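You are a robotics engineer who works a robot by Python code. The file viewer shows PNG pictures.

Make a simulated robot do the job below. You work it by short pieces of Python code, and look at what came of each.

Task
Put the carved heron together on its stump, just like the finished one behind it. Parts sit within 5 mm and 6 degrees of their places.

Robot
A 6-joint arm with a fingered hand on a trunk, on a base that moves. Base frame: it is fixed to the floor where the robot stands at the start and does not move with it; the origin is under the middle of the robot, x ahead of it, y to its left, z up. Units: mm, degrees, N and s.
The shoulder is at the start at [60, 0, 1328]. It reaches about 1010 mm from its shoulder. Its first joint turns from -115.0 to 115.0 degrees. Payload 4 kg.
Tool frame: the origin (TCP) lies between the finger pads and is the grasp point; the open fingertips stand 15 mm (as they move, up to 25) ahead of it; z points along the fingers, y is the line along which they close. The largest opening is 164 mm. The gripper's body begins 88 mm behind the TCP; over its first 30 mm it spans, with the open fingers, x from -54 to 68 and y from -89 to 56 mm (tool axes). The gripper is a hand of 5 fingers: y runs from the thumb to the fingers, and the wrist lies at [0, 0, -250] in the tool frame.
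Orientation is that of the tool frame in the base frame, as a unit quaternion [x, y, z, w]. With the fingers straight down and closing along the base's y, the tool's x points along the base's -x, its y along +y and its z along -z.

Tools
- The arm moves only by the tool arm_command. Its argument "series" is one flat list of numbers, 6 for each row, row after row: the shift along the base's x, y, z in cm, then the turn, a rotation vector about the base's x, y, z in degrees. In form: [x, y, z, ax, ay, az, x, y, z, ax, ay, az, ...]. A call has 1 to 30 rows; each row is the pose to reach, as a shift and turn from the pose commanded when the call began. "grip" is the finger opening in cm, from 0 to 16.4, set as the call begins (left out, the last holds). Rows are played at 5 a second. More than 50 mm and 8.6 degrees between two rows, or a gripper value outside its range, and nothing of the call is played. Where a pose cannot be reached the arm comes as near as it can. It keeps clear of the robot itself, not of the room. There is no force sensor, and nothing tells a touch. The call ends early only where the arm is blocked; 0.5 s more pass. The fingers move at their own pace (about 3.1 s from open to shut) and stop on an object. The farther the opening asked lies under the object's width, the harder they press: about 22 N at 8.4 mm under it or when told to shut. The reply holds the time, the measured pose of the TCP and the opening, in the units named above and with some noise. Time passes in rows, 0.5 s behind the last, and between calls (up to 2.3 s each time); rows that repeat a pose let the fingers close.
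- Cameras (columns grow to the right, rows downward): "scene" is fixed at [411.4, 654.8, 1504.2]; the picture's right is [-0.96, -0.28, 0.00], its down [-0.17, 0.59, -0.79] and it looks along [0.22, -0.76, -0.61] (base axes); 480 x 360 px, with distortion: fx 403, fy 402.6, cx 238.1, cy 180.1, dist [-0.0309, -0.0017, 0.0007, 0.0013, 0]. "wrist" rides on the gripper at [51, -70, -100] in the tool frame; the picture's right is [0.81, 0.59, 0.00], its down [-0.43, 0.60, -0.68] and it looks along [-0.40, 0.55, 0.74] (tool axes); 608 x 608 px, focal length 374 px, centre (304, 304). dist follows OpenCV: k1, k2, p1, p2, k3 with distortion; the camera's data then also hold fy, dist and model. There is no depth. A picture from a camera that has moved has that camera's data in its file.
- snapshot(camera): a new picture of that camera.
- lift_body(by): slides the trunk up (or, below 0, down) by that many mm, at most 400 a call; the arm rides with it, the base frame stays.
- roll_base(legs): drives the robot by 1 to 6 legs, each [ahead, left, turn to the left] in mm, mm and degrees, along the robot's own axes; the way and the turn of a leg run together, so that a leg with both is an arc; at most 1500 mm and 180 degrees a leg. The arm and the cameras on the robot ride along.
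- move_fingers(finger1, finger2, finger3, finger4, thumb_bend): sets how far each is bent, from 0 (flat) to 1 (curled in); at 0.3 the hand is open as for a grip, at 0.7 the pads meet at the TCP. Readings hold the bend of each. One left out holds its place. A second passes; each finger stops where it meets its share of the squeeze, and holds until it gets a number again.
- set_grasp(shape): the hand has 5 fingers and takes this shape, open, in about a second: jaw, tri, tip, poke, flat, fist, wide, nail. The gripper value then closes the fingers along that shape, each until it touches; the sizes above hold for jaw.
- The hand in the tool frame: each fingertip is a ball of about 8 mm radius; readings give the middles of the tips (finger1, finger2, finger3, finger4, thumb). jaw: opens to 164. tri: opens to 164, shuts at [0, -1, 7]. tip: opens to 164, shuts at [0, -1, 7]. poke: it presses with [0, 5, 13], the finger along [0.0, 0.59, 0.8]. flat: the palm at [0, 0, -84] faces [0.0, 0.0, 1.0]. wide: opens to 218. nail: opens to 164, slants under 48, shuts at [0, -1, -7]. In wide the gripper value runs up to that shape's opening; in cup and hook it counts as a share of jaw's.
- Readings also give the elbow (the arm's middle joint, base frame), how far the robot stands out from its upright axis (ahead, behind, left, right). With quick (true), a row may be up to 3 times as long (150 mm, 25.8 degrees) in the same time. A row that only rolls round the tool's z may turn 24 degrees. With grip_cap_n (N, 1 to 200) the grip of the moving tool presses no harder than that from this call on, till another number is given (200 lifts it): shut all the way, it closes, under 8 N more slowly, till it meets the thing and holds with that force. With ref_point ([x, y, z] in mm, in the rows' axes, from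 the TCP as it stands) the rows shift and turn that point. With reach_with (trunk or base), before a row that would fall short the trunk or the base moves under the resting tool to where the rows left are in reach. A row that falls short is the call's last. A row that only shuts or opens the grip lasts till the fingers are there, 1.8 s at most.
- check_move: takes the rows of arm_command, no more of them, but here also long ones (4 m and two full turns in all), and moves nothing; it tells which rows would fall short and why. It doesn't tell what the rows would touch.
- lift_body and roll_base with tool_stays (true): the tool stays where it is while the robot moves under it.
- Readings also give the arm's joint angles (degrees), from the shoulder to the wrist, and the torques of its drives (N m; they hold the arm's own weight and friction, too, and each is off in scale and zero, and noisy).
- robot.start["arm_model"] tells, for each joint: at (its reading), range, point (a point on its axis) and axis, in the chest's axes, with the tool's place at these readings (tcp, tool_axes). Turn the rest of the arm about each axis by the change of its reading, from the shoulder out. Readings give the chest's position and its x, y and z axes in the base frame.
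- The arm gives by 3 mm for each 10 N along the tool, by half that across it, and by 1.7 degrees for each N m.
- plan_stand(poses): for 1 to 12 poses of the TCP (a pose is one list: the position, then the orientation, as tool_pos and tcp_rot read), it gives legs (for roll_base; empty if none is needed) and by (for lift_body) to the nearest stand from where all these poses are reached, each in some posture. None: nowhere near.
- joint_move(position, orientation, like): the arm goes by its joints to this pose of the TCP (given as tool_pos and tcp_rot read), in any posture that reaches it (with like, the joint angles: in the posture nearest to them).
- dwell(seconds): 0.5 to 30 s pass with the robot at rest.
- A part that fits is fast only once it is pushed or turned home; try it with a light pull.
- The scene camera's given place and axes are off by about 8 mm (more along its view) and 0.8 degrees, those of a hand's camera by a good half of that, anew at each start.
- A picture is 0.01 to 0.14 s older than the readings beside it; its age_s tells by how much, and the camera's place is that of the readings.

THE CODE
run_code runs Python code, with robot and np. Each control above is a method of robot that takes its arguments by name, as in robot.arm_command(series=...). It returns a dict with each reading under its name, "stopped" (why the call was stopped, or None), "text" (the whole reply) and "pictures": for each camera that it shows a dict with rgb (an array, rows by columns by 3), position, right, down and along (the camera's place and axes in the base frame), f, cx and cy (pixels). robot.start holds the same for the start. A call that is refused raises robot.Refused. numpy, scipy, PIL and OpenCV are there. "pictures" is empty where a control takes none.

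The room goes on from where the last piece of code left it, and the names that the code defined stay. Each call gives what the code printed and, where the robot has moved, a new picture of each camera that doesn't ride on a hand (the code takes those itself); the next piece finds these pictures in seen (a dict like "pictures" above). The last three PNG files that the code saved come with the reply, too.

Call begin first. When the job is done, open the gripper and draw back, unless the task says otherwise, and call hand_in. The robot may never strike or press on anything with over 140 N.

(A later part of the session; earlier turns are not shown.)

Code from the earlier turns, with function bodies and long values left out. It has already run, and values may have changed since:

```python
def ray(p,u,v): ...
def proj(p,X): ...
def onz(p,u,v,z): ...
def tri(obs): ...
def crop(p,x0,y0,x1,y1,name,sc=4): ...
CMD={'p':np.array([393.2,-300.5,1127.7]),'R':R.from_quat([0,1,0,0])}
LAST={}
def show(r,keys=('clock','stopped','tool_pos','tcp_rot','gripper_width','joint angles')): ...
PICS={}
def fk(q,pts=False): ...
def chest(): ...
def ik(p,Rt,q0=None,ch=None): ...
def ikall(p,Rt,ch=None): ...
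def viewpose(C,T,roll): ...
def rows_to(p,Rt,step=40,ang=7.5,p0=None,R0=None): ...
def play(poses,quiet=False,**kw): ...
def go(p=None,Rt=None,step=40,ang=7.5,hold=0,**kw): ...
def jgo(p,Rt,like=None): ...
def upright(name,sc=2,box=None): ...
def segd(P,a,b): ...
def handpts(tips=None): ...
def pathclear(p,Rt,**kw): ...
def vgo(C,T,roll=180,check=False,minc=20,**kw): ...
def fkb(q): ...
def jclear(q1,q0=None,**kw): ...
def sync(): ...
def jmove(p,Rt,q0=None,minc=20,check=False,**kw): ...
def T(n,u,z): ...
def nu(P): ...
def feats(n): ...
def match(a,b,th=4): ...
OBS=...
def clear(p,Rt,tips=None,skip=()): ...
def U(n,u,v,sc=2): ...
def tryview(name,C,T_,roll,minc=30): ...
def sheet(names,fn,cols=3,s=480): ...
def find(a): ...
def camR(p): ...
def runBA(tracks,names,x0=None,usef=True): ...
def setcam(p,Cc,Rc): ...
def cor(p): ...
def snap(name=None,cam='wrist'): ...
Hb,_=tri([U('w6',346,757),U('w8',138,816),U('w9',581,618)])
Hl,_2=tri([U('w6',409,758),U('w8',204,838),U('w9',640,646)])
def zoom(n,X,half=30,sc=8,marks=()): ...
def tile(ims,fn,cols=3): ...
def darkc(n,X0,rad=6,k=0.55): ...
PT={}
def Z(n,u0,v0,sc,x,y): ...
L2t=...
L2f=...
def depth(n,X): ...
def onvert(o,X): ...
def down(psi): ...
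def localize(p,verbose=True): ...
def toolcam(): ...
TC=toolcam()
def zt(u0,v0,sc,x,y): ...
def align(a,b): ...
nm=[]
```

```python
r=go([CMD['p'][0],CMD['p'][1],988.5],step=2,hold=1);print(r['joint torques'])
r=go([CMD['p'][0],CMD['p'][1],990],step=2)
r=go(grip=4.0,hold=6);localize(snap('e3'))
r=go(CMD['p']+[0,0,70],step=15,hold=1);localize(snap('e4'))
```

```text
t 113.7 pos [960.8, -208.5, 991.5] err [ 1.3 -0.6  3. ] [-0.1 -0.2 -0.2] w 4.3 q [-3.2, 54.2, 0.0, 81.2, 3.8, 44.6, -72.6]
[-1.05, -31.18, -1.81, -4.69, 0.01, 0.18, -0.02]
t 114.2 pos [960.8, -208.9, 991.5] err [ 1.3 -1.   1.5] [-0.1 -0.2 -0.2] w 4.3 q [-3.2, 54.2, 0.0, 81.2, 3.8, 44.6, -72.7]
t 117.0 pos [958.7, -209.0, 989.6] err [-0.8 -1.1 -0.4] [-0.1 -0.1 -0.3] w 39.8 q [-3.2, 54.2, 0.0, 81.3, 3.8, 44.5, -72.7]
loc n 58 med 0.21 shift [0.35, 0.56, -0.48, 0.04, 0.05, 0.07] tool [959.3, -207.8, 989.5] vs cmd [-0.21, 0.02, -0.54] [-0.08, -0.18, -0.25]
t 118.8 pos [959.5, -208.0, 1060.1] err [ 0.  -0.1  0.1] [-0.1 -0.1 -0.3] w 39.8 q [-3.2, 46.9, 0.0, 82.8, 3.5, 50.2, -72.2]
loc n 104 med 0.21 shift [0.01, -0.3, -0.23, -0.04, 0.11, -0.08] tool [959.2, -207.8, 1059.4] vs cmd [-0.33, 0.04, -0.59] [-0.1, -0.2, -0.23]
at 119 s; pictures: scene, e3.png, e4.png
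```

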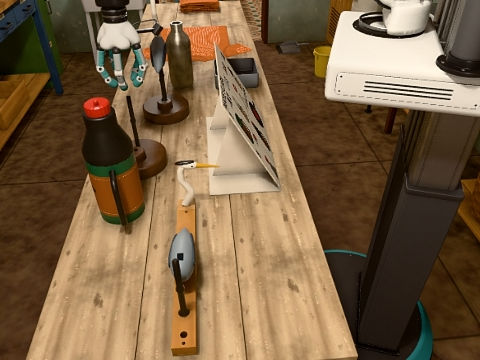

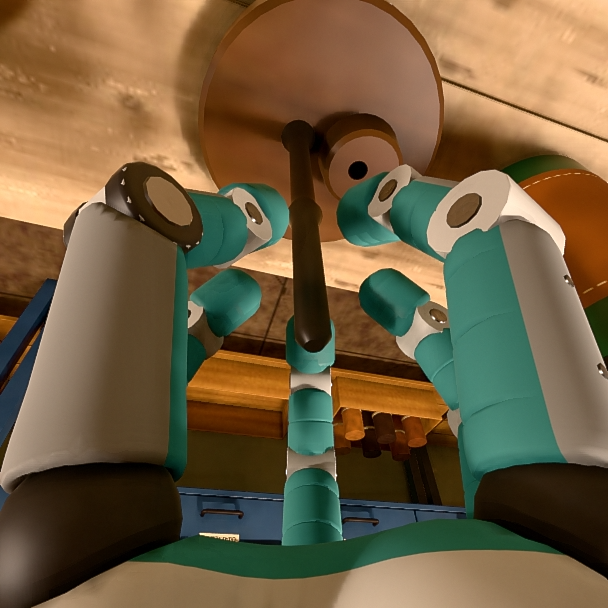

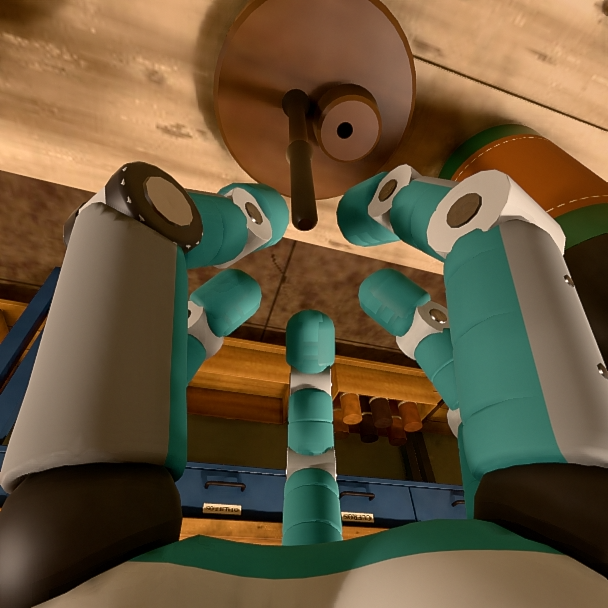

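```python
PSI=-18.3
go([950,-206,1190],down(PSI));go([790,-100,1200]);go([636.1,259.8,1150]);go([636.1,259.8,1020]);r=go([636.1,259.8,970],step=15,hold=1)
tp,tR=localize(snap('f0'))
tile([zoom('f0',[305,220],130,4,[L2t,L2f])],'t.png',1)
```

```text
t 120.1 pos [950.7, -206.2, 1190.6] err [ 0.7 -0.2  0.6] [-0.1  0.2  0.1] w 39.8 q [-4.5, 35.2, 0.0, 82.3, 0.0, 62.5, -67.1]
t 121.5 pos [789.4, -99.4, 1199.6] err [-0.6  0.6 -0.4] [-0.1  0.1  0.1] w 39.8 q [-19.0, 14.7, 0.0, 111.6, -0.1, 53.7, -52.5]
t 124.6 pos [636.4, 261.2, 1150.7] err [0.3 1.4 0.7] [0.  0.2 0.1] w 39.8 q [-59.9, 35.5, 0.0, 87.9, 0.2, 56.5, -11.8]
t 125.9 pos [635.3, 259.6, 1020.1] err [-0.8 -0.2  0.1] [0.  0.2 0.1] w 39.8 q [-59.8, 47.5, 0.0, 88.6, 0.3, 43.8, -12.0]
t 127.5 pos [635.9, 260.5, 970.0] err [-0.2  0.7  0. ] [0.  0.2 0.1] w 39.8 q [-59.8, 53.3, 0.0, 86.8, 0.3, 39.8, -12.0]
loc n 27 med 0.22 shift [-0.17, -0.95, 0.15, 0.06, 0.01, 0.0] tool [636.1, 260.6, 969.7] vs cmd [0.05, 0.8, -0.32] [0.01, 0.15, 0.17]
at 128 s; pictures: scene, f0.png, t.png
```

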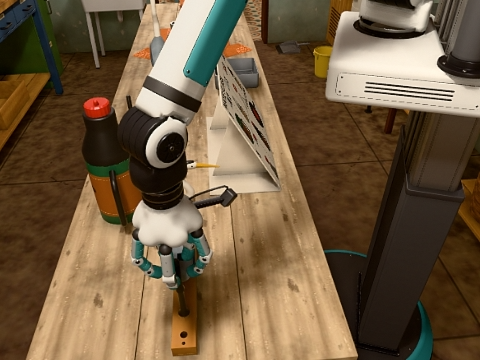

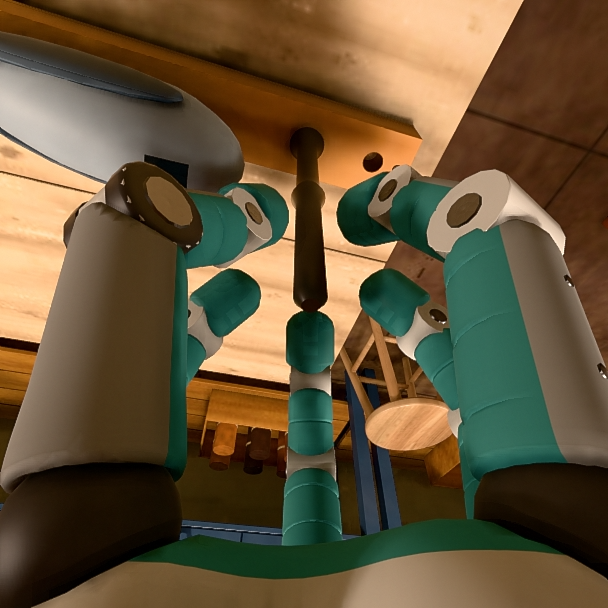

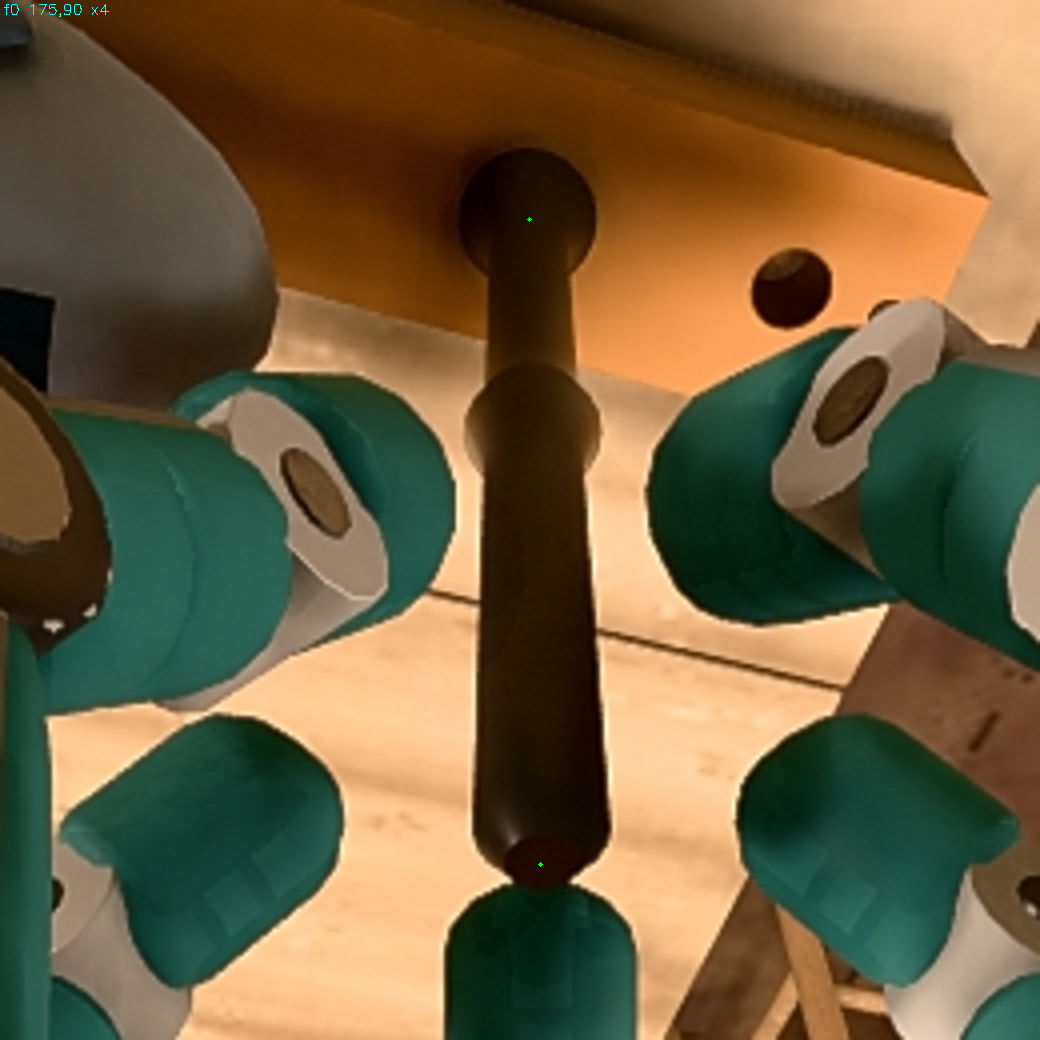

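```python
r=go(grip=0.0,hold=8); print(r['fingertips'])
localize(snap('f1'))
go(CMD['p']+[0,0,12],step=4); r=go(CMD['p']+[0,0,30],step=6,hold=1); localize(snap('f2'))
tile([zoom(n,[305,140],35,7) for n in('f1','f2')]+[zoom(n,[312,295],35,7) for n in('f1','f2')],'t.png',2)
```

```text
t 130.7 pos [635.3, 259.9, 969.4] err [-0.8  0.1 -0.6] [0.  0.2 0.1] w 5.2 q [-59.8, 53.2, 0.0, 87.0, 0.3, 39.7, -12.1]
[[9.1, -2.7, 6.3], [5.9, 8.4, 7.1], [-7.9, 9.5, 7.0], [-10.9, -4.4, 5.6], [0.4, -10.0, 7.1]]
loc n 27 med 0.29 shift [0.0, -0.65, 1.51, 0.04, -0.09, -0.06] tool [635.3, 260.4, 969.0] vs cmd [-0.78, 0.62, -0.97] [0.0, 0.14, 0.19]
t 131.7 pos [635.4, 261.2, 983.0] err [-0.7  1.4  1. ] [0.  0.2 0.1] w 5.1 q [-59.8, 51.8, 0.0, 87.4, 0.3, 40.7, -12.0]
t 133.2 pos [636.5, 259.0, 1011.6] err [ 0.4 -0.8 -0.4] [0.  0.2 0.1] w 5.1 q [-59.7, 48.4, 0.0, 88.4, 0.3, 43.0, -12.1]
loc n 36 med 0.31 shift [-0.06, 0.48, 0.17, 0.06, -0.1, -0.07] tool [636.4, 259.9, 1011.7] vs cmd [0.32, 0.09, -0.31] [0.02, 0.15, 0.19]
at 133 s; pictures: scene, f1.png, f2.png, t.png
```

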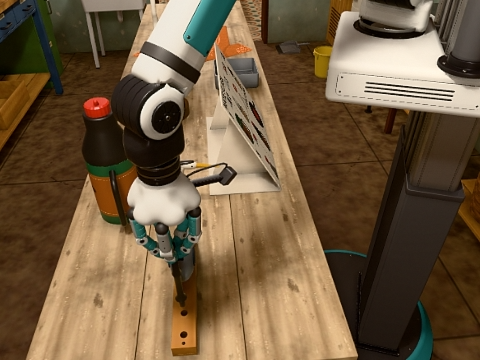

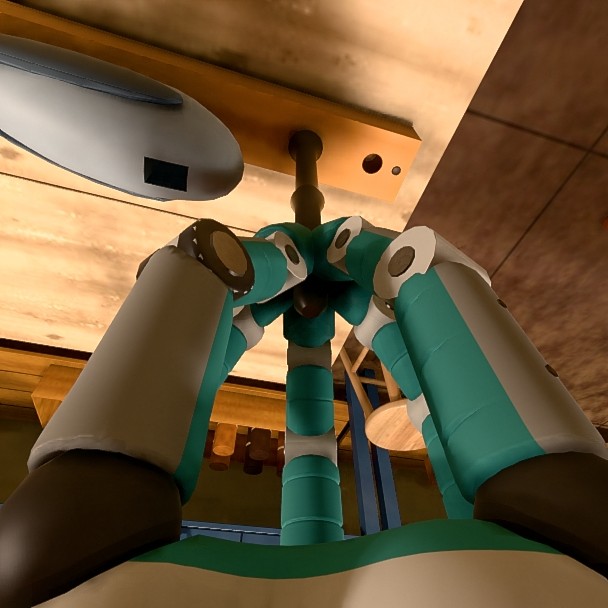

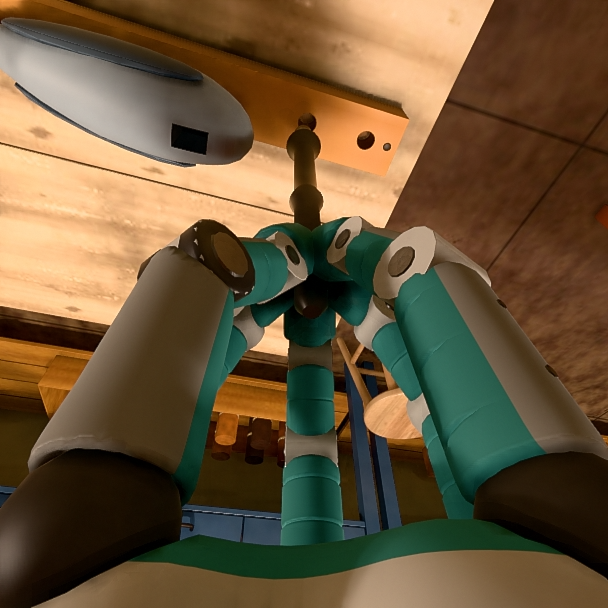

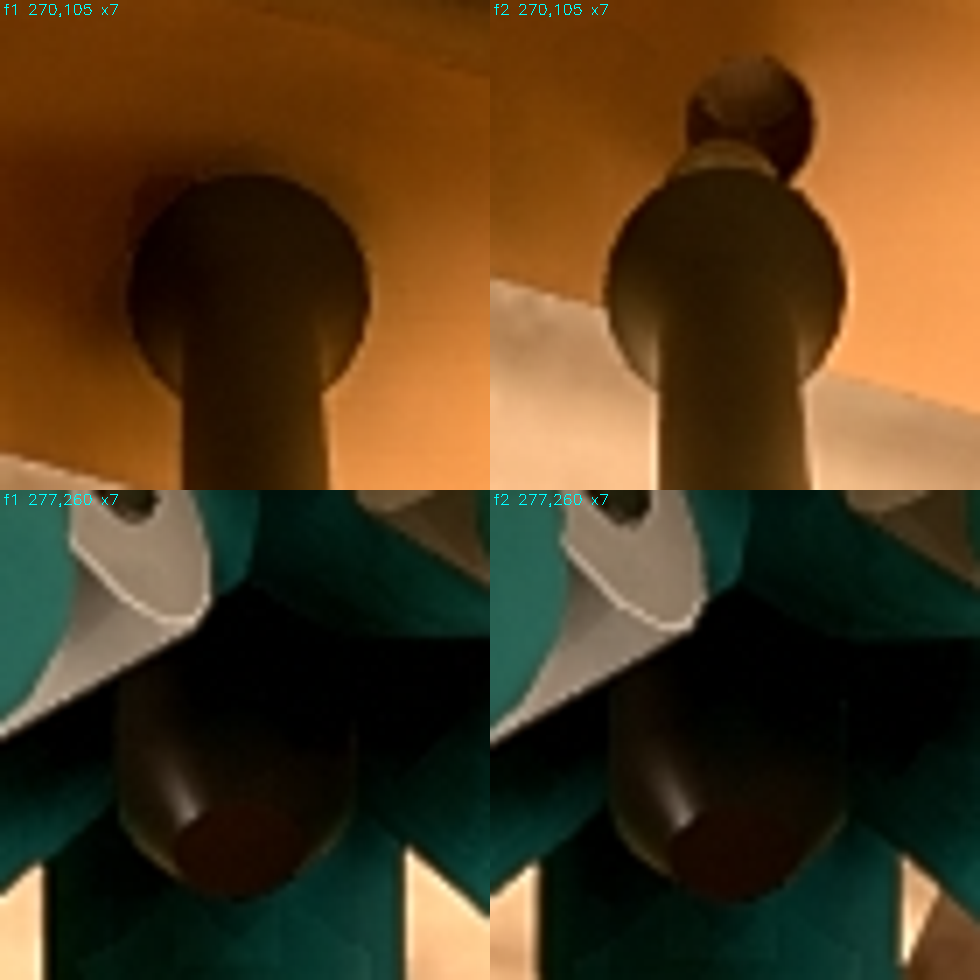

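```python
OBS.pop('leg2')
go([636,260,1200],step=30); go([790,-100,1210],step=30); go([Hb[0],Hb[1],1210],step=30); r=go([Hb[0],Hb[1],1055],step=25,hold=2)
localize(snap('f3'))
tile([zoom('f3',[305,140],35,10,[Hl,Hb]),zoom('f3',[312,295],35,10)],'t.png',2)
```

```text
t 135.1 pos [635.5, 258.8, 1199.7] err [-0.5 -1.2 -0.3] [0.  0.2 0.1] w 5.1 q [-59.8, 31.8, 0.0, 86.1, 0.2, 62.1, -11.9]
t 138.4 pos [789.6, -100.3, 1211.7] err [-0.4 -0.3  1.7] [0.  0.2 0.2] w 5.0 q [-19.0, 13.9, 0.0, 110.9, 0.3, 55.3, -52.8]
t 140.1 pos [946.9, -171.1, 1211.4] err [-1.4 -0.1  1.4] [-0.1  0.2  0.2] w 5.0 q [-7.8, 34.2, 0.0, 80.7, 0.1, 65.3, -63.9]
t 142.4 pos [948.6, -171.1, 1054.7] err [ 0.3 -0.1 -0.3] [-0.1  0.1  0.2] w 5.1 q [-7.8, 46.5, 0.0, 84.4, 0.1, 49.2, -63.8]
loc n 81 med 0.31 shift [0.22, -0.74, 0.12, -0.02, 0.04, 0.02] tool [948.1, -170.2, 1054.7] vs cmd [-0.22, 0.74, -0.31] [-0.02, 0.17, 0.19]
at 142 s; pictures: scene, f3.png, t.png
```

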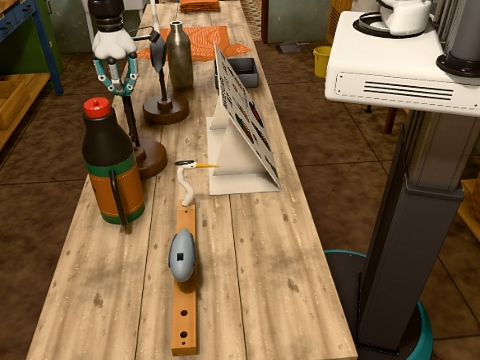

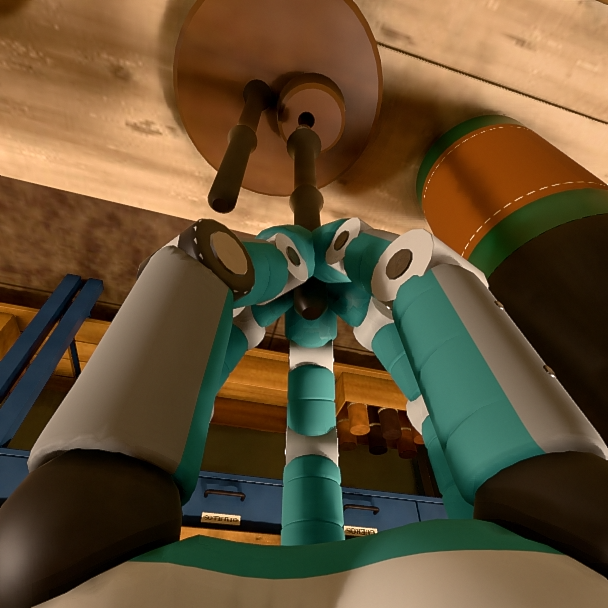

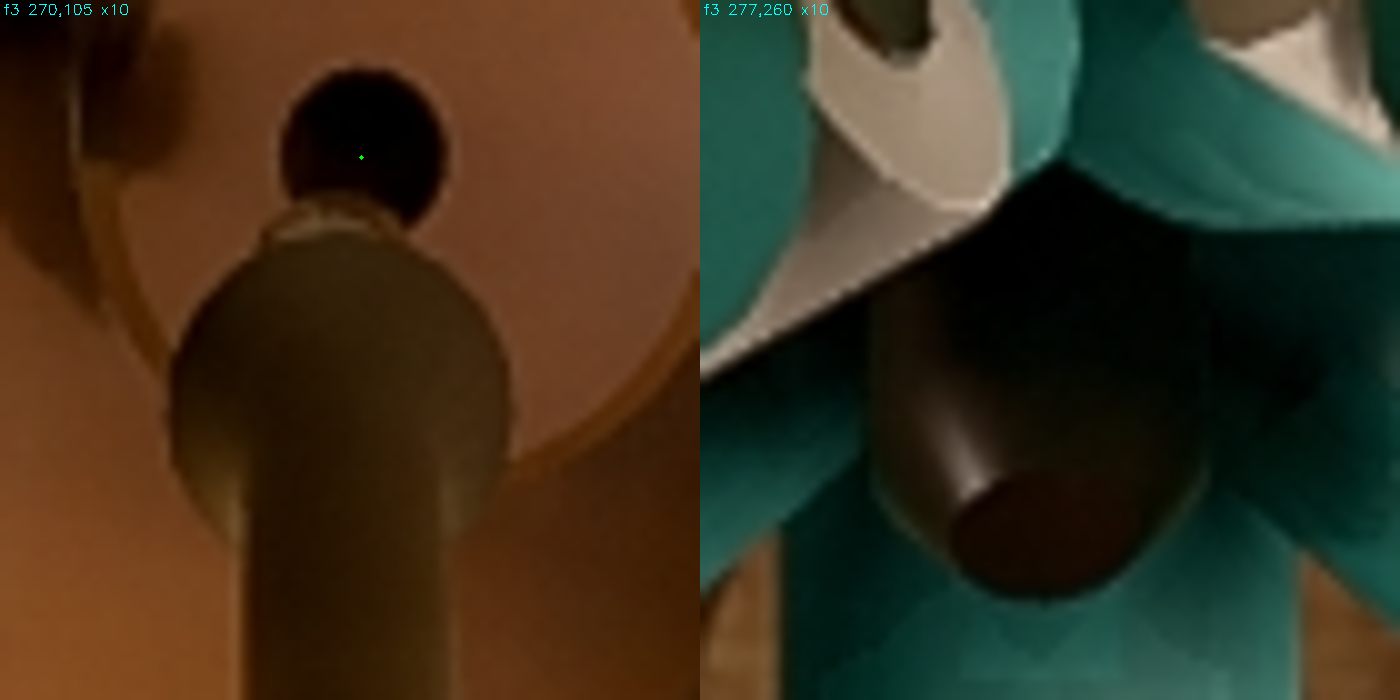

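```python
top=onz(TC,*zt(277,260,10,343,536),-10.7);foot=onz(TC,*zt(270,105,10,342,410),140.2)
hole=onz(PICS['f3'],*zt(270,105,10,363,155),Hb[2]);print(top,foot,hole,Hb)
tp,tR=PICS['f3']['true'];ax=(foot-top)/np.linalg.norm(foot-top)
dR=align(tR.apply(ax),np.array([0,0,-1.]));print(dR.as_rotvec(degrees=True))
tgtR=dR*tR;tgtfoot=np.array([Hb[0],Hb[1],Hb[2]+25]);tgtp=tgtfoot-tgtR.apply(foot)
go(CMD['p']+(tgtp-tp),dR*CMD['R'],step=5,ang=1,hold=2);localize(snap('f4'))
tile([zoom('f4',[305,140],35,10,[Hl,Hb]),zoom('f4',[312,295],35,10)],'t.png',2)
```

```text
[ -1.5   1.5 -10.7] [ -2.3  -1.  140.2] [ 948.1 -170.9  864.3] [ 948.3 -171.   864.3]
[ 1.  -0.2  0. ]
t 144.5 pos [947.4, -172.2, 1030.1] err [0.8 0.3 0.3] [0.  0.4 0.1] w 5.4 q [-7.3, 48.6, 0.0, 84.9, 1.4, 46.4, -65.3]
loc n 56 med 0.26 shift [-0.37, 0.54, -0.34, 0.01, 0.02, 0.02] tool [946.3, -172.3, 1029.9] vs cmd [-0.37, 0.23, 0.05] [-0.04, 0.25, 0.18]
at 144 s; pictures: scene, f4.png, t.png
```

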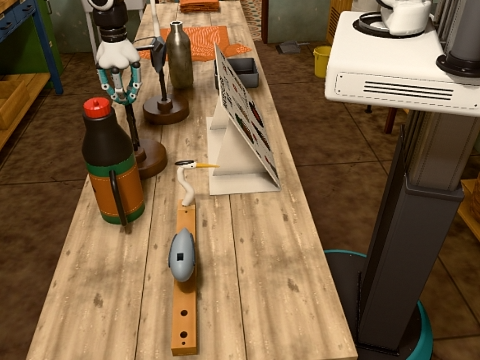

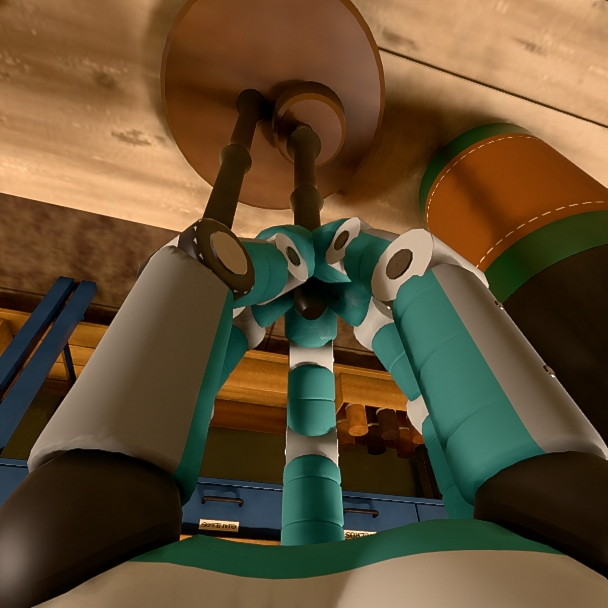

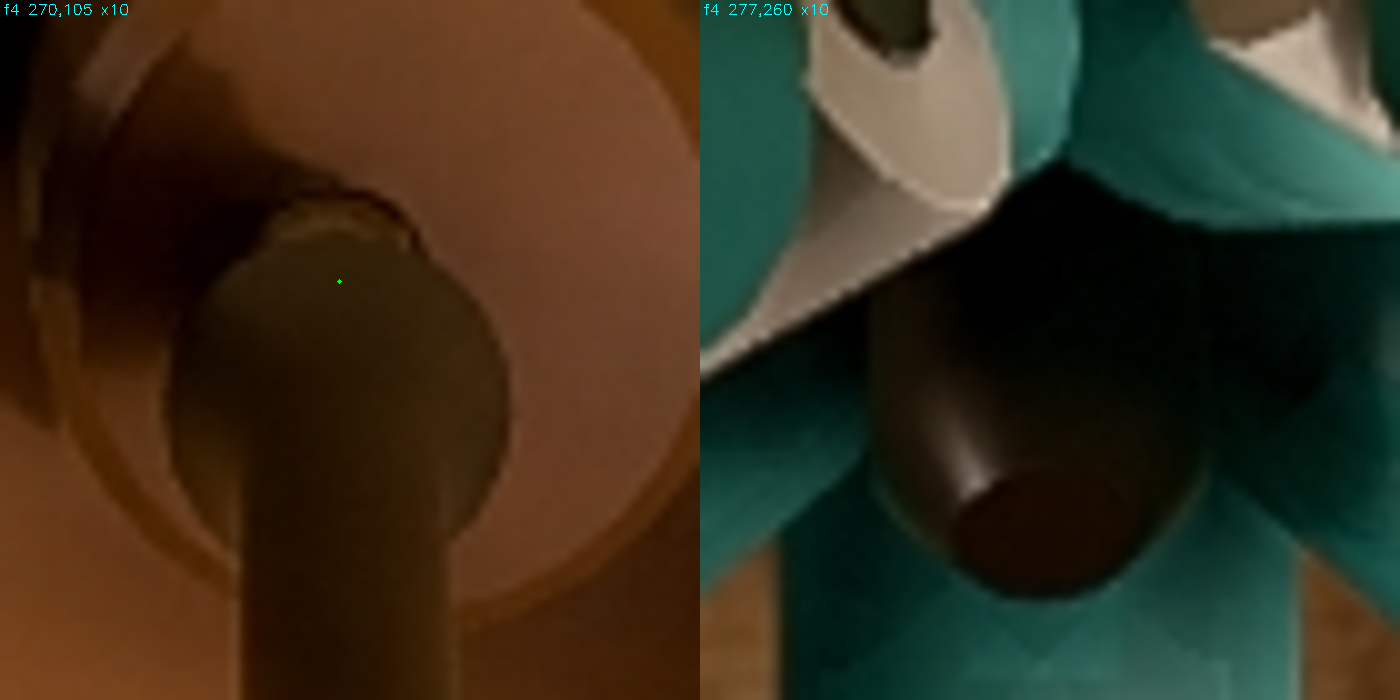

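```python
def descend(zs,tag,thr=5.0,step=2):
    base=None;nm=[]
    for i,z in enumerate(zs):
        r=go([CMD['p'][0],CMD['p'][1],z],step=step,hold=1,quiet=True);n=f'{tag}{i}';tp,tR=localize(snap(n),False);nm.append(n)
        t2=r['joint torques'][1]
        if base is None: base=t2
        print(round(CMD['p'][2],1),r['tool_pos'],tp,r['joint torques'],r['gripper_width'])
        if t2-base>thr: print('contact');break
    return nm
go(CMD['p']+[0.5,0.3,0],quiet=True)
nm=descend([1027,1022,1016,1010,1005,1002,1000,998],'g')
nm=nm[-4:]
tile([zoom(n,[304,142],25,6,[Hl,Hb]) for n in nm]+[zoom(n,[312,305],25,6) for n in nm],'t.png',len(nm))
```

```text
1027.0 [947.0, -172.9, 1027.8] [ 946.8 -171.5 1027.6] [-0.87, -34.07, -1.49, -5.6, 0.05, 0.17, -0.02] 5.4
1022.0 [947.6, -172.6, 1022.7] [ 946.8 -171.6 1022.1] [-0.93, -34.82, -1.72, -5.41, 0.02, 0.1, -0.03] 5.4
1016.0 [946.6, -172.2, 1017.3] [ 947.1 -171.9 1016.3] [-0.92, -34.58, -1.83, -5.51, 0.03, 0.13, -0.02] 5.0
1010.0 [947.0, -173.0, 1010.6] [ 947.  -171.7 1010.3] [-1.0, -34.59, -1.87, -5.5, 0.06, 0.15, -0.03] 5.0
1005.0 [947.7, -171.3, 1004.3] [ 946.9 -171.6 1004.6] [-0.91, -34.97, -1.83, -5.38, 0.05, 0.11, -0.01] 5.0
1002.0 [948.1, -171.6, 1003.3] [ 946.7 -171.3 1003.2] [-1.14, -31.77, -1.67, -4.78, 0.01, 0.18, -0.06] 4.9
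1000.0 [948.6, -172.1, 1003.1] [ 947.2 -171.7 1003.1] [-0.91, -29.03, -1.7, -3.81, 0.04, 0.09, -0.03] 4.9
contact
at 153 s; pictures: scene, g5.png, g6.png, t.png
```

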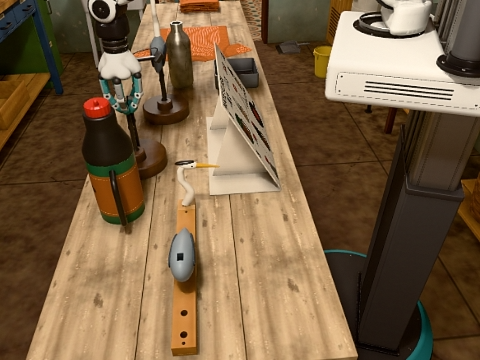

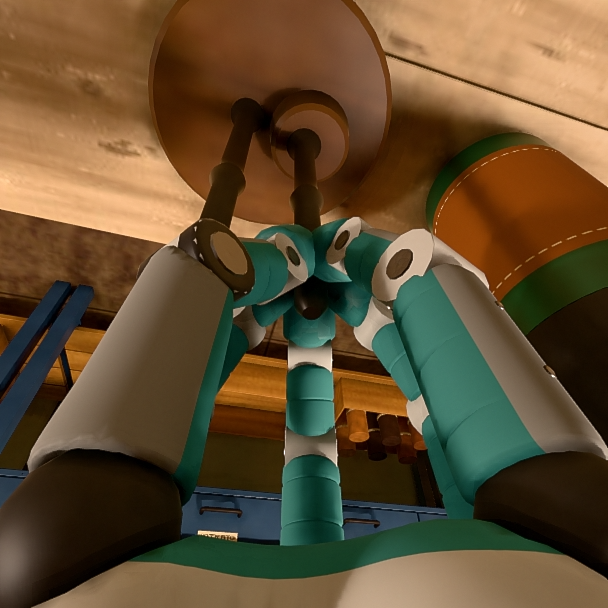

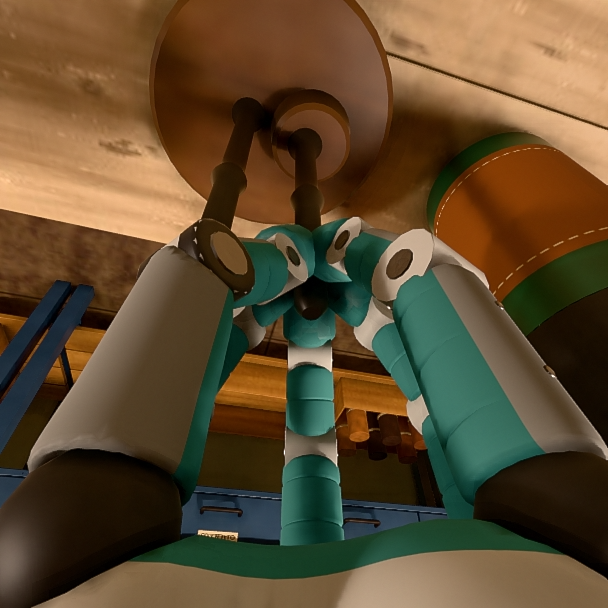

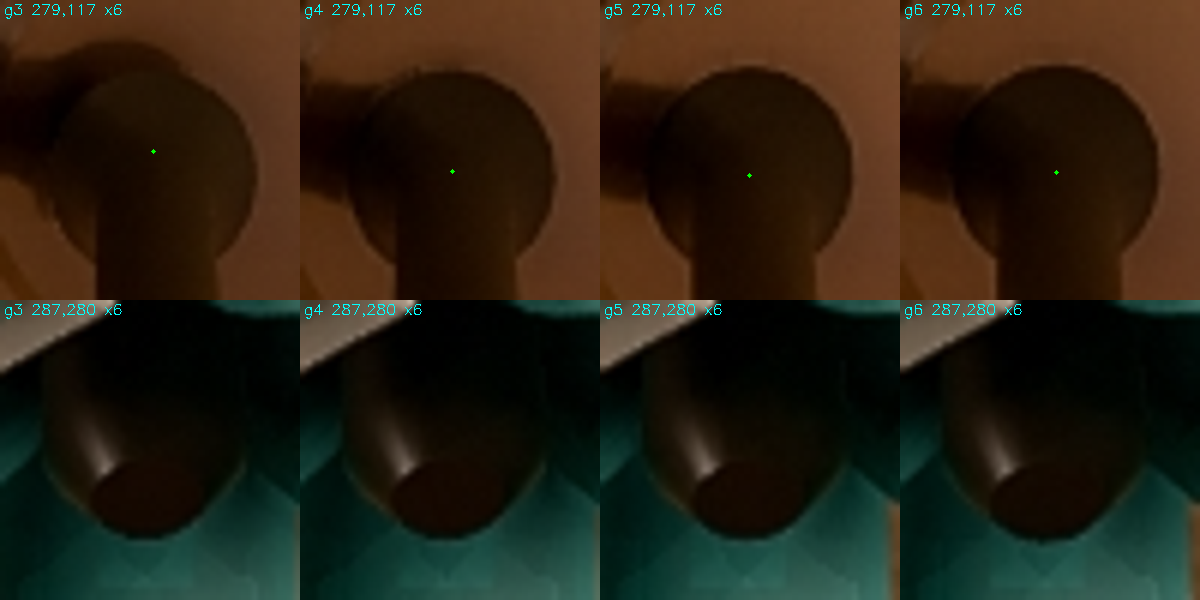

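```python
go([CMD['p'][0],CMD['p'][1],1002.5],step=2)
r=go(grip=3.2,hold=6)
r=go(CMD['p']+[0,0,70],step=12,hold=1);localize(snap('h0'))
go([954,-200,1110],down(-18.3),hold=1,grip=6.0);localize(snap('h1'))
go([950,-215,1130],down(45),hold=1);localize(snap('h2'))
go([950,-200,1150],down(-80),hold=1,ang=8);localize(snap('h3'))
TOPS=[np.array([*Hl[:2],1013.8]),np.array([*Hb[:2],1013.8])]
tile([zoom(n,(TOPS[0]+TOPS[1])/2,60,5,TOPS+[Hl,Hb]) for n in('h0','h1','h2','h3')],'t.png',2)
```

```text
t 154.4 pos [946.5, -174.0, 1003.4] err [-0.6 -1.8  0.9] [-0.1  0.3  0.2] w 4.9 q [-7.2, 51.6, 0.0, 83.9, 1.5, 44.4, -65.4]
t 156.9 pos [947.3, -172.0, 1002.7] err [0.2 0.2 0.2] [-0.1  0.3  0.2] w 31.1 q [-7.3, 51.7, 0.0, 83.9, 1.5, 44.3, -65.3]
t 158.5 pos [949.1, -173.1, 1072.9] err [ 2.  -0.9  0.4] [-0.2  0.3  0.2] w 31.1 q [-7.2, 44.5, 0.0, 85.0, 1.3, 50.3, -65.2]
loc n 94 med 0.24 shift [-0.09, -0.07, 0.25, 0.06, -0.16, -0.03] tool [947.2, -172.4, 1072.7] vs cmd [0.05, -0.19, 0.25] [-0.04, 0.18, 0.17]
t 159.5 pos [955.2, -198.9, 1110.9] err [1.2 1.1 0.9] [ 0.1 -0.   0.1] w 58.2 q [-5.1, 41.7, 0.0, 83.9, 0.2, 54.2, -66.6]
loc n 189 med 0.19 shift [-0.48, -0.1, 0.1, 0.05, 0.05, 0.04] tool [954.1, -198.9, 1109.8] vs cmd [0.1, 1.07, -0.24] [0.14, -0.11, 0.15]
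t 161.6 pos [951.2, -214.2, 1130.2] err [1.2 0.8 0.2] [0.2 0.1 0.2] w 58.5 q [-3.6, 39.3, 0.0, 84.8, 0.3, 55.9, -131.4]
loc n 76 med 0.28 shift [-0.28, -0.34, 0.56, -0.06, -0.22, -0.21] tool [950.6, -214.4, 1130.6] vs cmd [0.58, 0.63, 0.58] [0.18, -0.17, -0.08]
t 165.2 pos [951.0, -199.7, 1151.4] err [1.  0.3 1.4] [-0.2 -0.  -0.2] w 58.5 q [-5.1, 37.8, 0.0, 84.1, -0.1, 58.1, -4.4]
loc n 164 med 0.25 shift [-0.53, 0.24, 0.11, 0.01, 0.02, 0.08] tool [949.6, -199.5, 1150.0] vs cmd [-0.42, 0.46, -0.04] [-0.09, 0.08, -0.11]
at 165 s; pictures: scene, h2.png, h3.png, t.png
```

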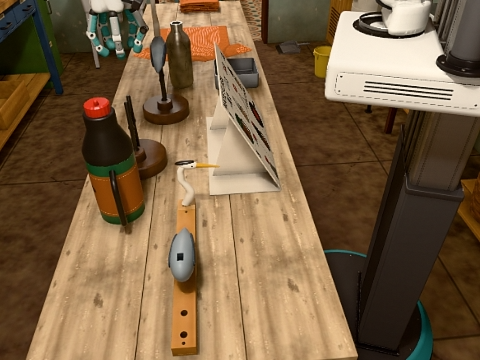

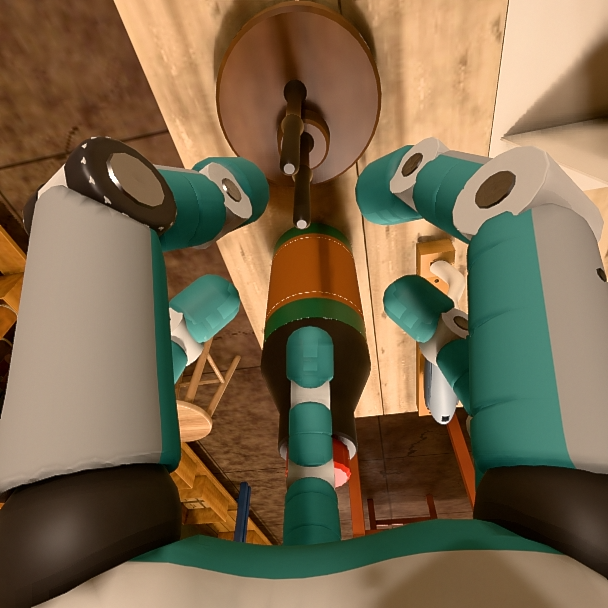

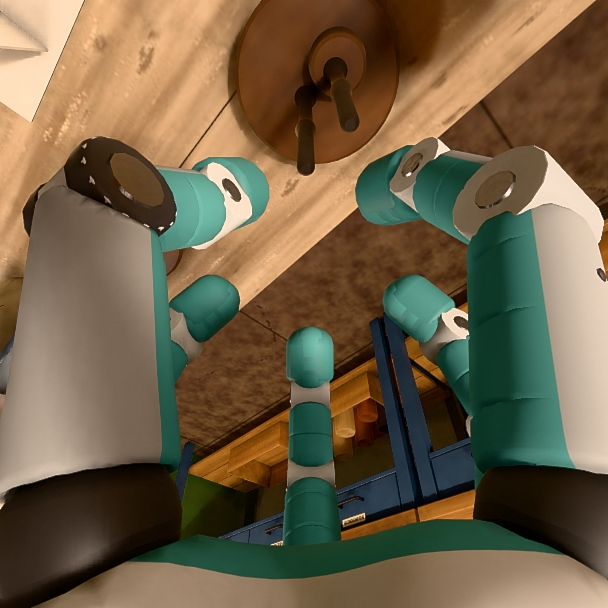

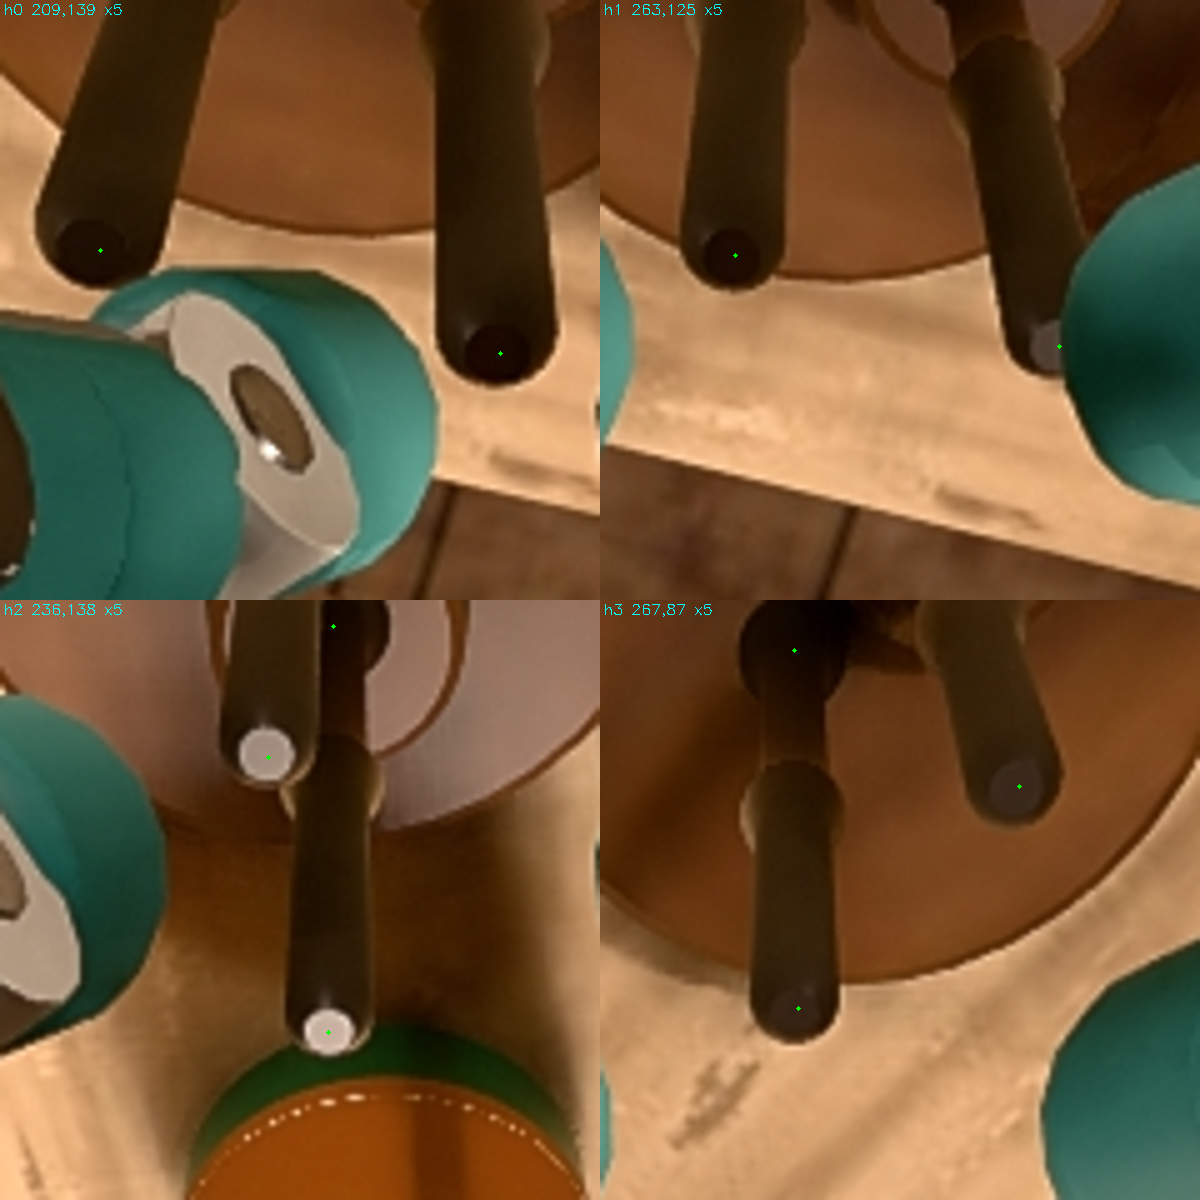

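```python
TL,e=tri([Z('h0',209,139,5,92,251),Z('h1',263,125,5,132,258),Z('h2',236,138,5,267,154),Z('h3',267,87,5,194,411)]);print(TL,e)
TB,e=tri([Z('h0',209,139,5,496,353),Z('h2',236,138,5,329,431),Z('h3',267,87,5,416,187)]);print(TB,e)
Mt,e=tri([U('w6',685,555),U('w7',404,856),U('w8',399,717)]);print('mtail',Mt,e)
Ml,e=tri([U('w6',801,668),U('w7',596,969),U('w8',616,889)]);print('mlow',Ml,e)
Mb,e=tri([U('w6',765,663),U('w7',547,973),U('w8',557,869)]);print('mboss',Mb,e)
Mk,e=tri([U('w7',718,432),U('w8',846,395)]);print('beak',Mk,e)
Mc_,e=tri([U('w7',587,427),U('w8',619,373)]);print('crest',Mc_,e)
az=lambda v: round(float(np.degrees(np.arctan2(v[1],v[0]))),1)
print(az(Ml-Mb),az(Mk-Mc_),az((Ml+Mb)/2-Mt),np.linalg.norm(((Ml+Mb)/2-Mt)[:2]))
OBS['legs']=([955,-189,840],[955,-189,1014],26)
go([940,-200,1200],down(-40));go([790,-100,1200],down(20))
r=robot.set_grasp(shape='tri');LAST.update(r)
BC=np.array([673.6,163.2,0])
go([690,120,1120],down(110));r=go([673.6,163.2,1010],hold=1,grip=11);print(r['fingertips'])
localize(snap('k0'))
```

```text
[ 961.1 -206.9 1014.3] [0.1, 0.3, 0.1, 0.2]
[ 948.2 -171.4 1014.2] [0.1, 0.0, 0.1]
mtail [ 962.8 -395.   998.6] [0.0, 0.6, 0.6]
mlow [1006.1 -508.3  840.6] [0.4, 0.3, 0.7]
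mboss [ 993.  -471.7  864.5] [0.2, 0.4, 0.2]
beak [1044.8 -604.2 1173. ] [0.2, 0.2]
crest [1008.7 -508.3 1184.9] [0.1, 0.1]
-70.3 -69.3 -68.9 101.82963479007333
t 166.9 pos [939.4, -200.1, 1201.2] err [-0.6 -0.1  1.2] [ 0.2  0.2 -0.1] w 58.5 q [-5.1, 32.9, 0.0, 84.3, 0.2, 62.8, -44.5]
t 169.0 pos [790.0, -99.4, 1200.2] err [0.  0.6 0.2] [ 0.1 -0.3 -0.2] w 58.5 q [-19.0, 14.6, 0.0, 111.7, -0.1, 53.5, -90.5]
t 173.0 pos [690.2, 120.6, 1120.5] err [0.2 0.6 0.5] [0.1 0.1 0. ] w 163.3 q [-46.8, 27.0, 0.0, 106.8, 0.3, 46.0, -153.2]
t 174.3 pos [672.3, 160.7, 1008.9] err [-1.3 -2.5 -1.1] [ 0.3  0.2 -0. ] w 117.9 q [-51.1, 41.7, 0.0, 102.1, 0.4, 36.0, -148.9]
[[112.8, -37.1, -10.8], [38.0, 52.3, 6.1], [-39.2, 53.5, 6.1], [-112.0, -35.0, -10.3], [0.6, -65.8, 7.8]]
loc n 65 med 0.39 shift [-0.21, 0.09, 0.18, -0.02, 0.06, -0.01] tool [673.1, 162.1, 1010.1] vs cmd [-0.46, -1.05, 0.06] [0.22, 0.13, -0.07]
at 174 s; pictures: scene, k0.png
```

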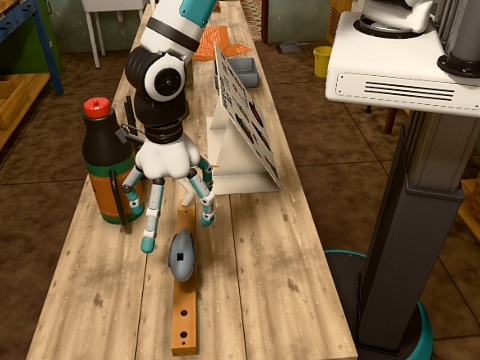

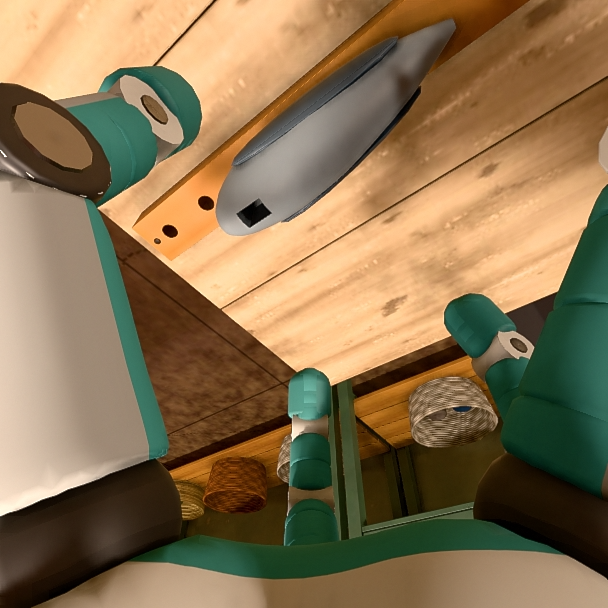

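```python
r=go([673.6,163.2,940],hold=2,step=20);localize(snap('k1'))
SK=np.array([658.3,200.1,913.4])
tile([zoom(n,SK,33,7) for n in('k0','k1','f1','f2','c3','b5')],'t.png',3)
tile([zoom(n,PT['tail'],20,8,[PT['tail']]) for n in('k0','k1','w4','b4','b5','b3')],'t2.png',3)
```

```text
t 175.8 pos [673.0, 163.6, 940.6] err [-0.6  0.4  0.6] [ 0.3  0.2 -0. ] w 109.9 q [-51.2, 50.6, 0.0, 99.0, 0.5, 30.2, -148.9]
loc n 52 med 0.4 shift [1.23, 0.03, 0.31, 0.03, -0.04, -0.01] tool [673.3, 164.6, 940.8] vs cmd [-0.33, 1.38, 0.81] [0.18, 0.02, -0.04]
at 176 s; pictures: scene, k1.png, t.png, t2.png
```

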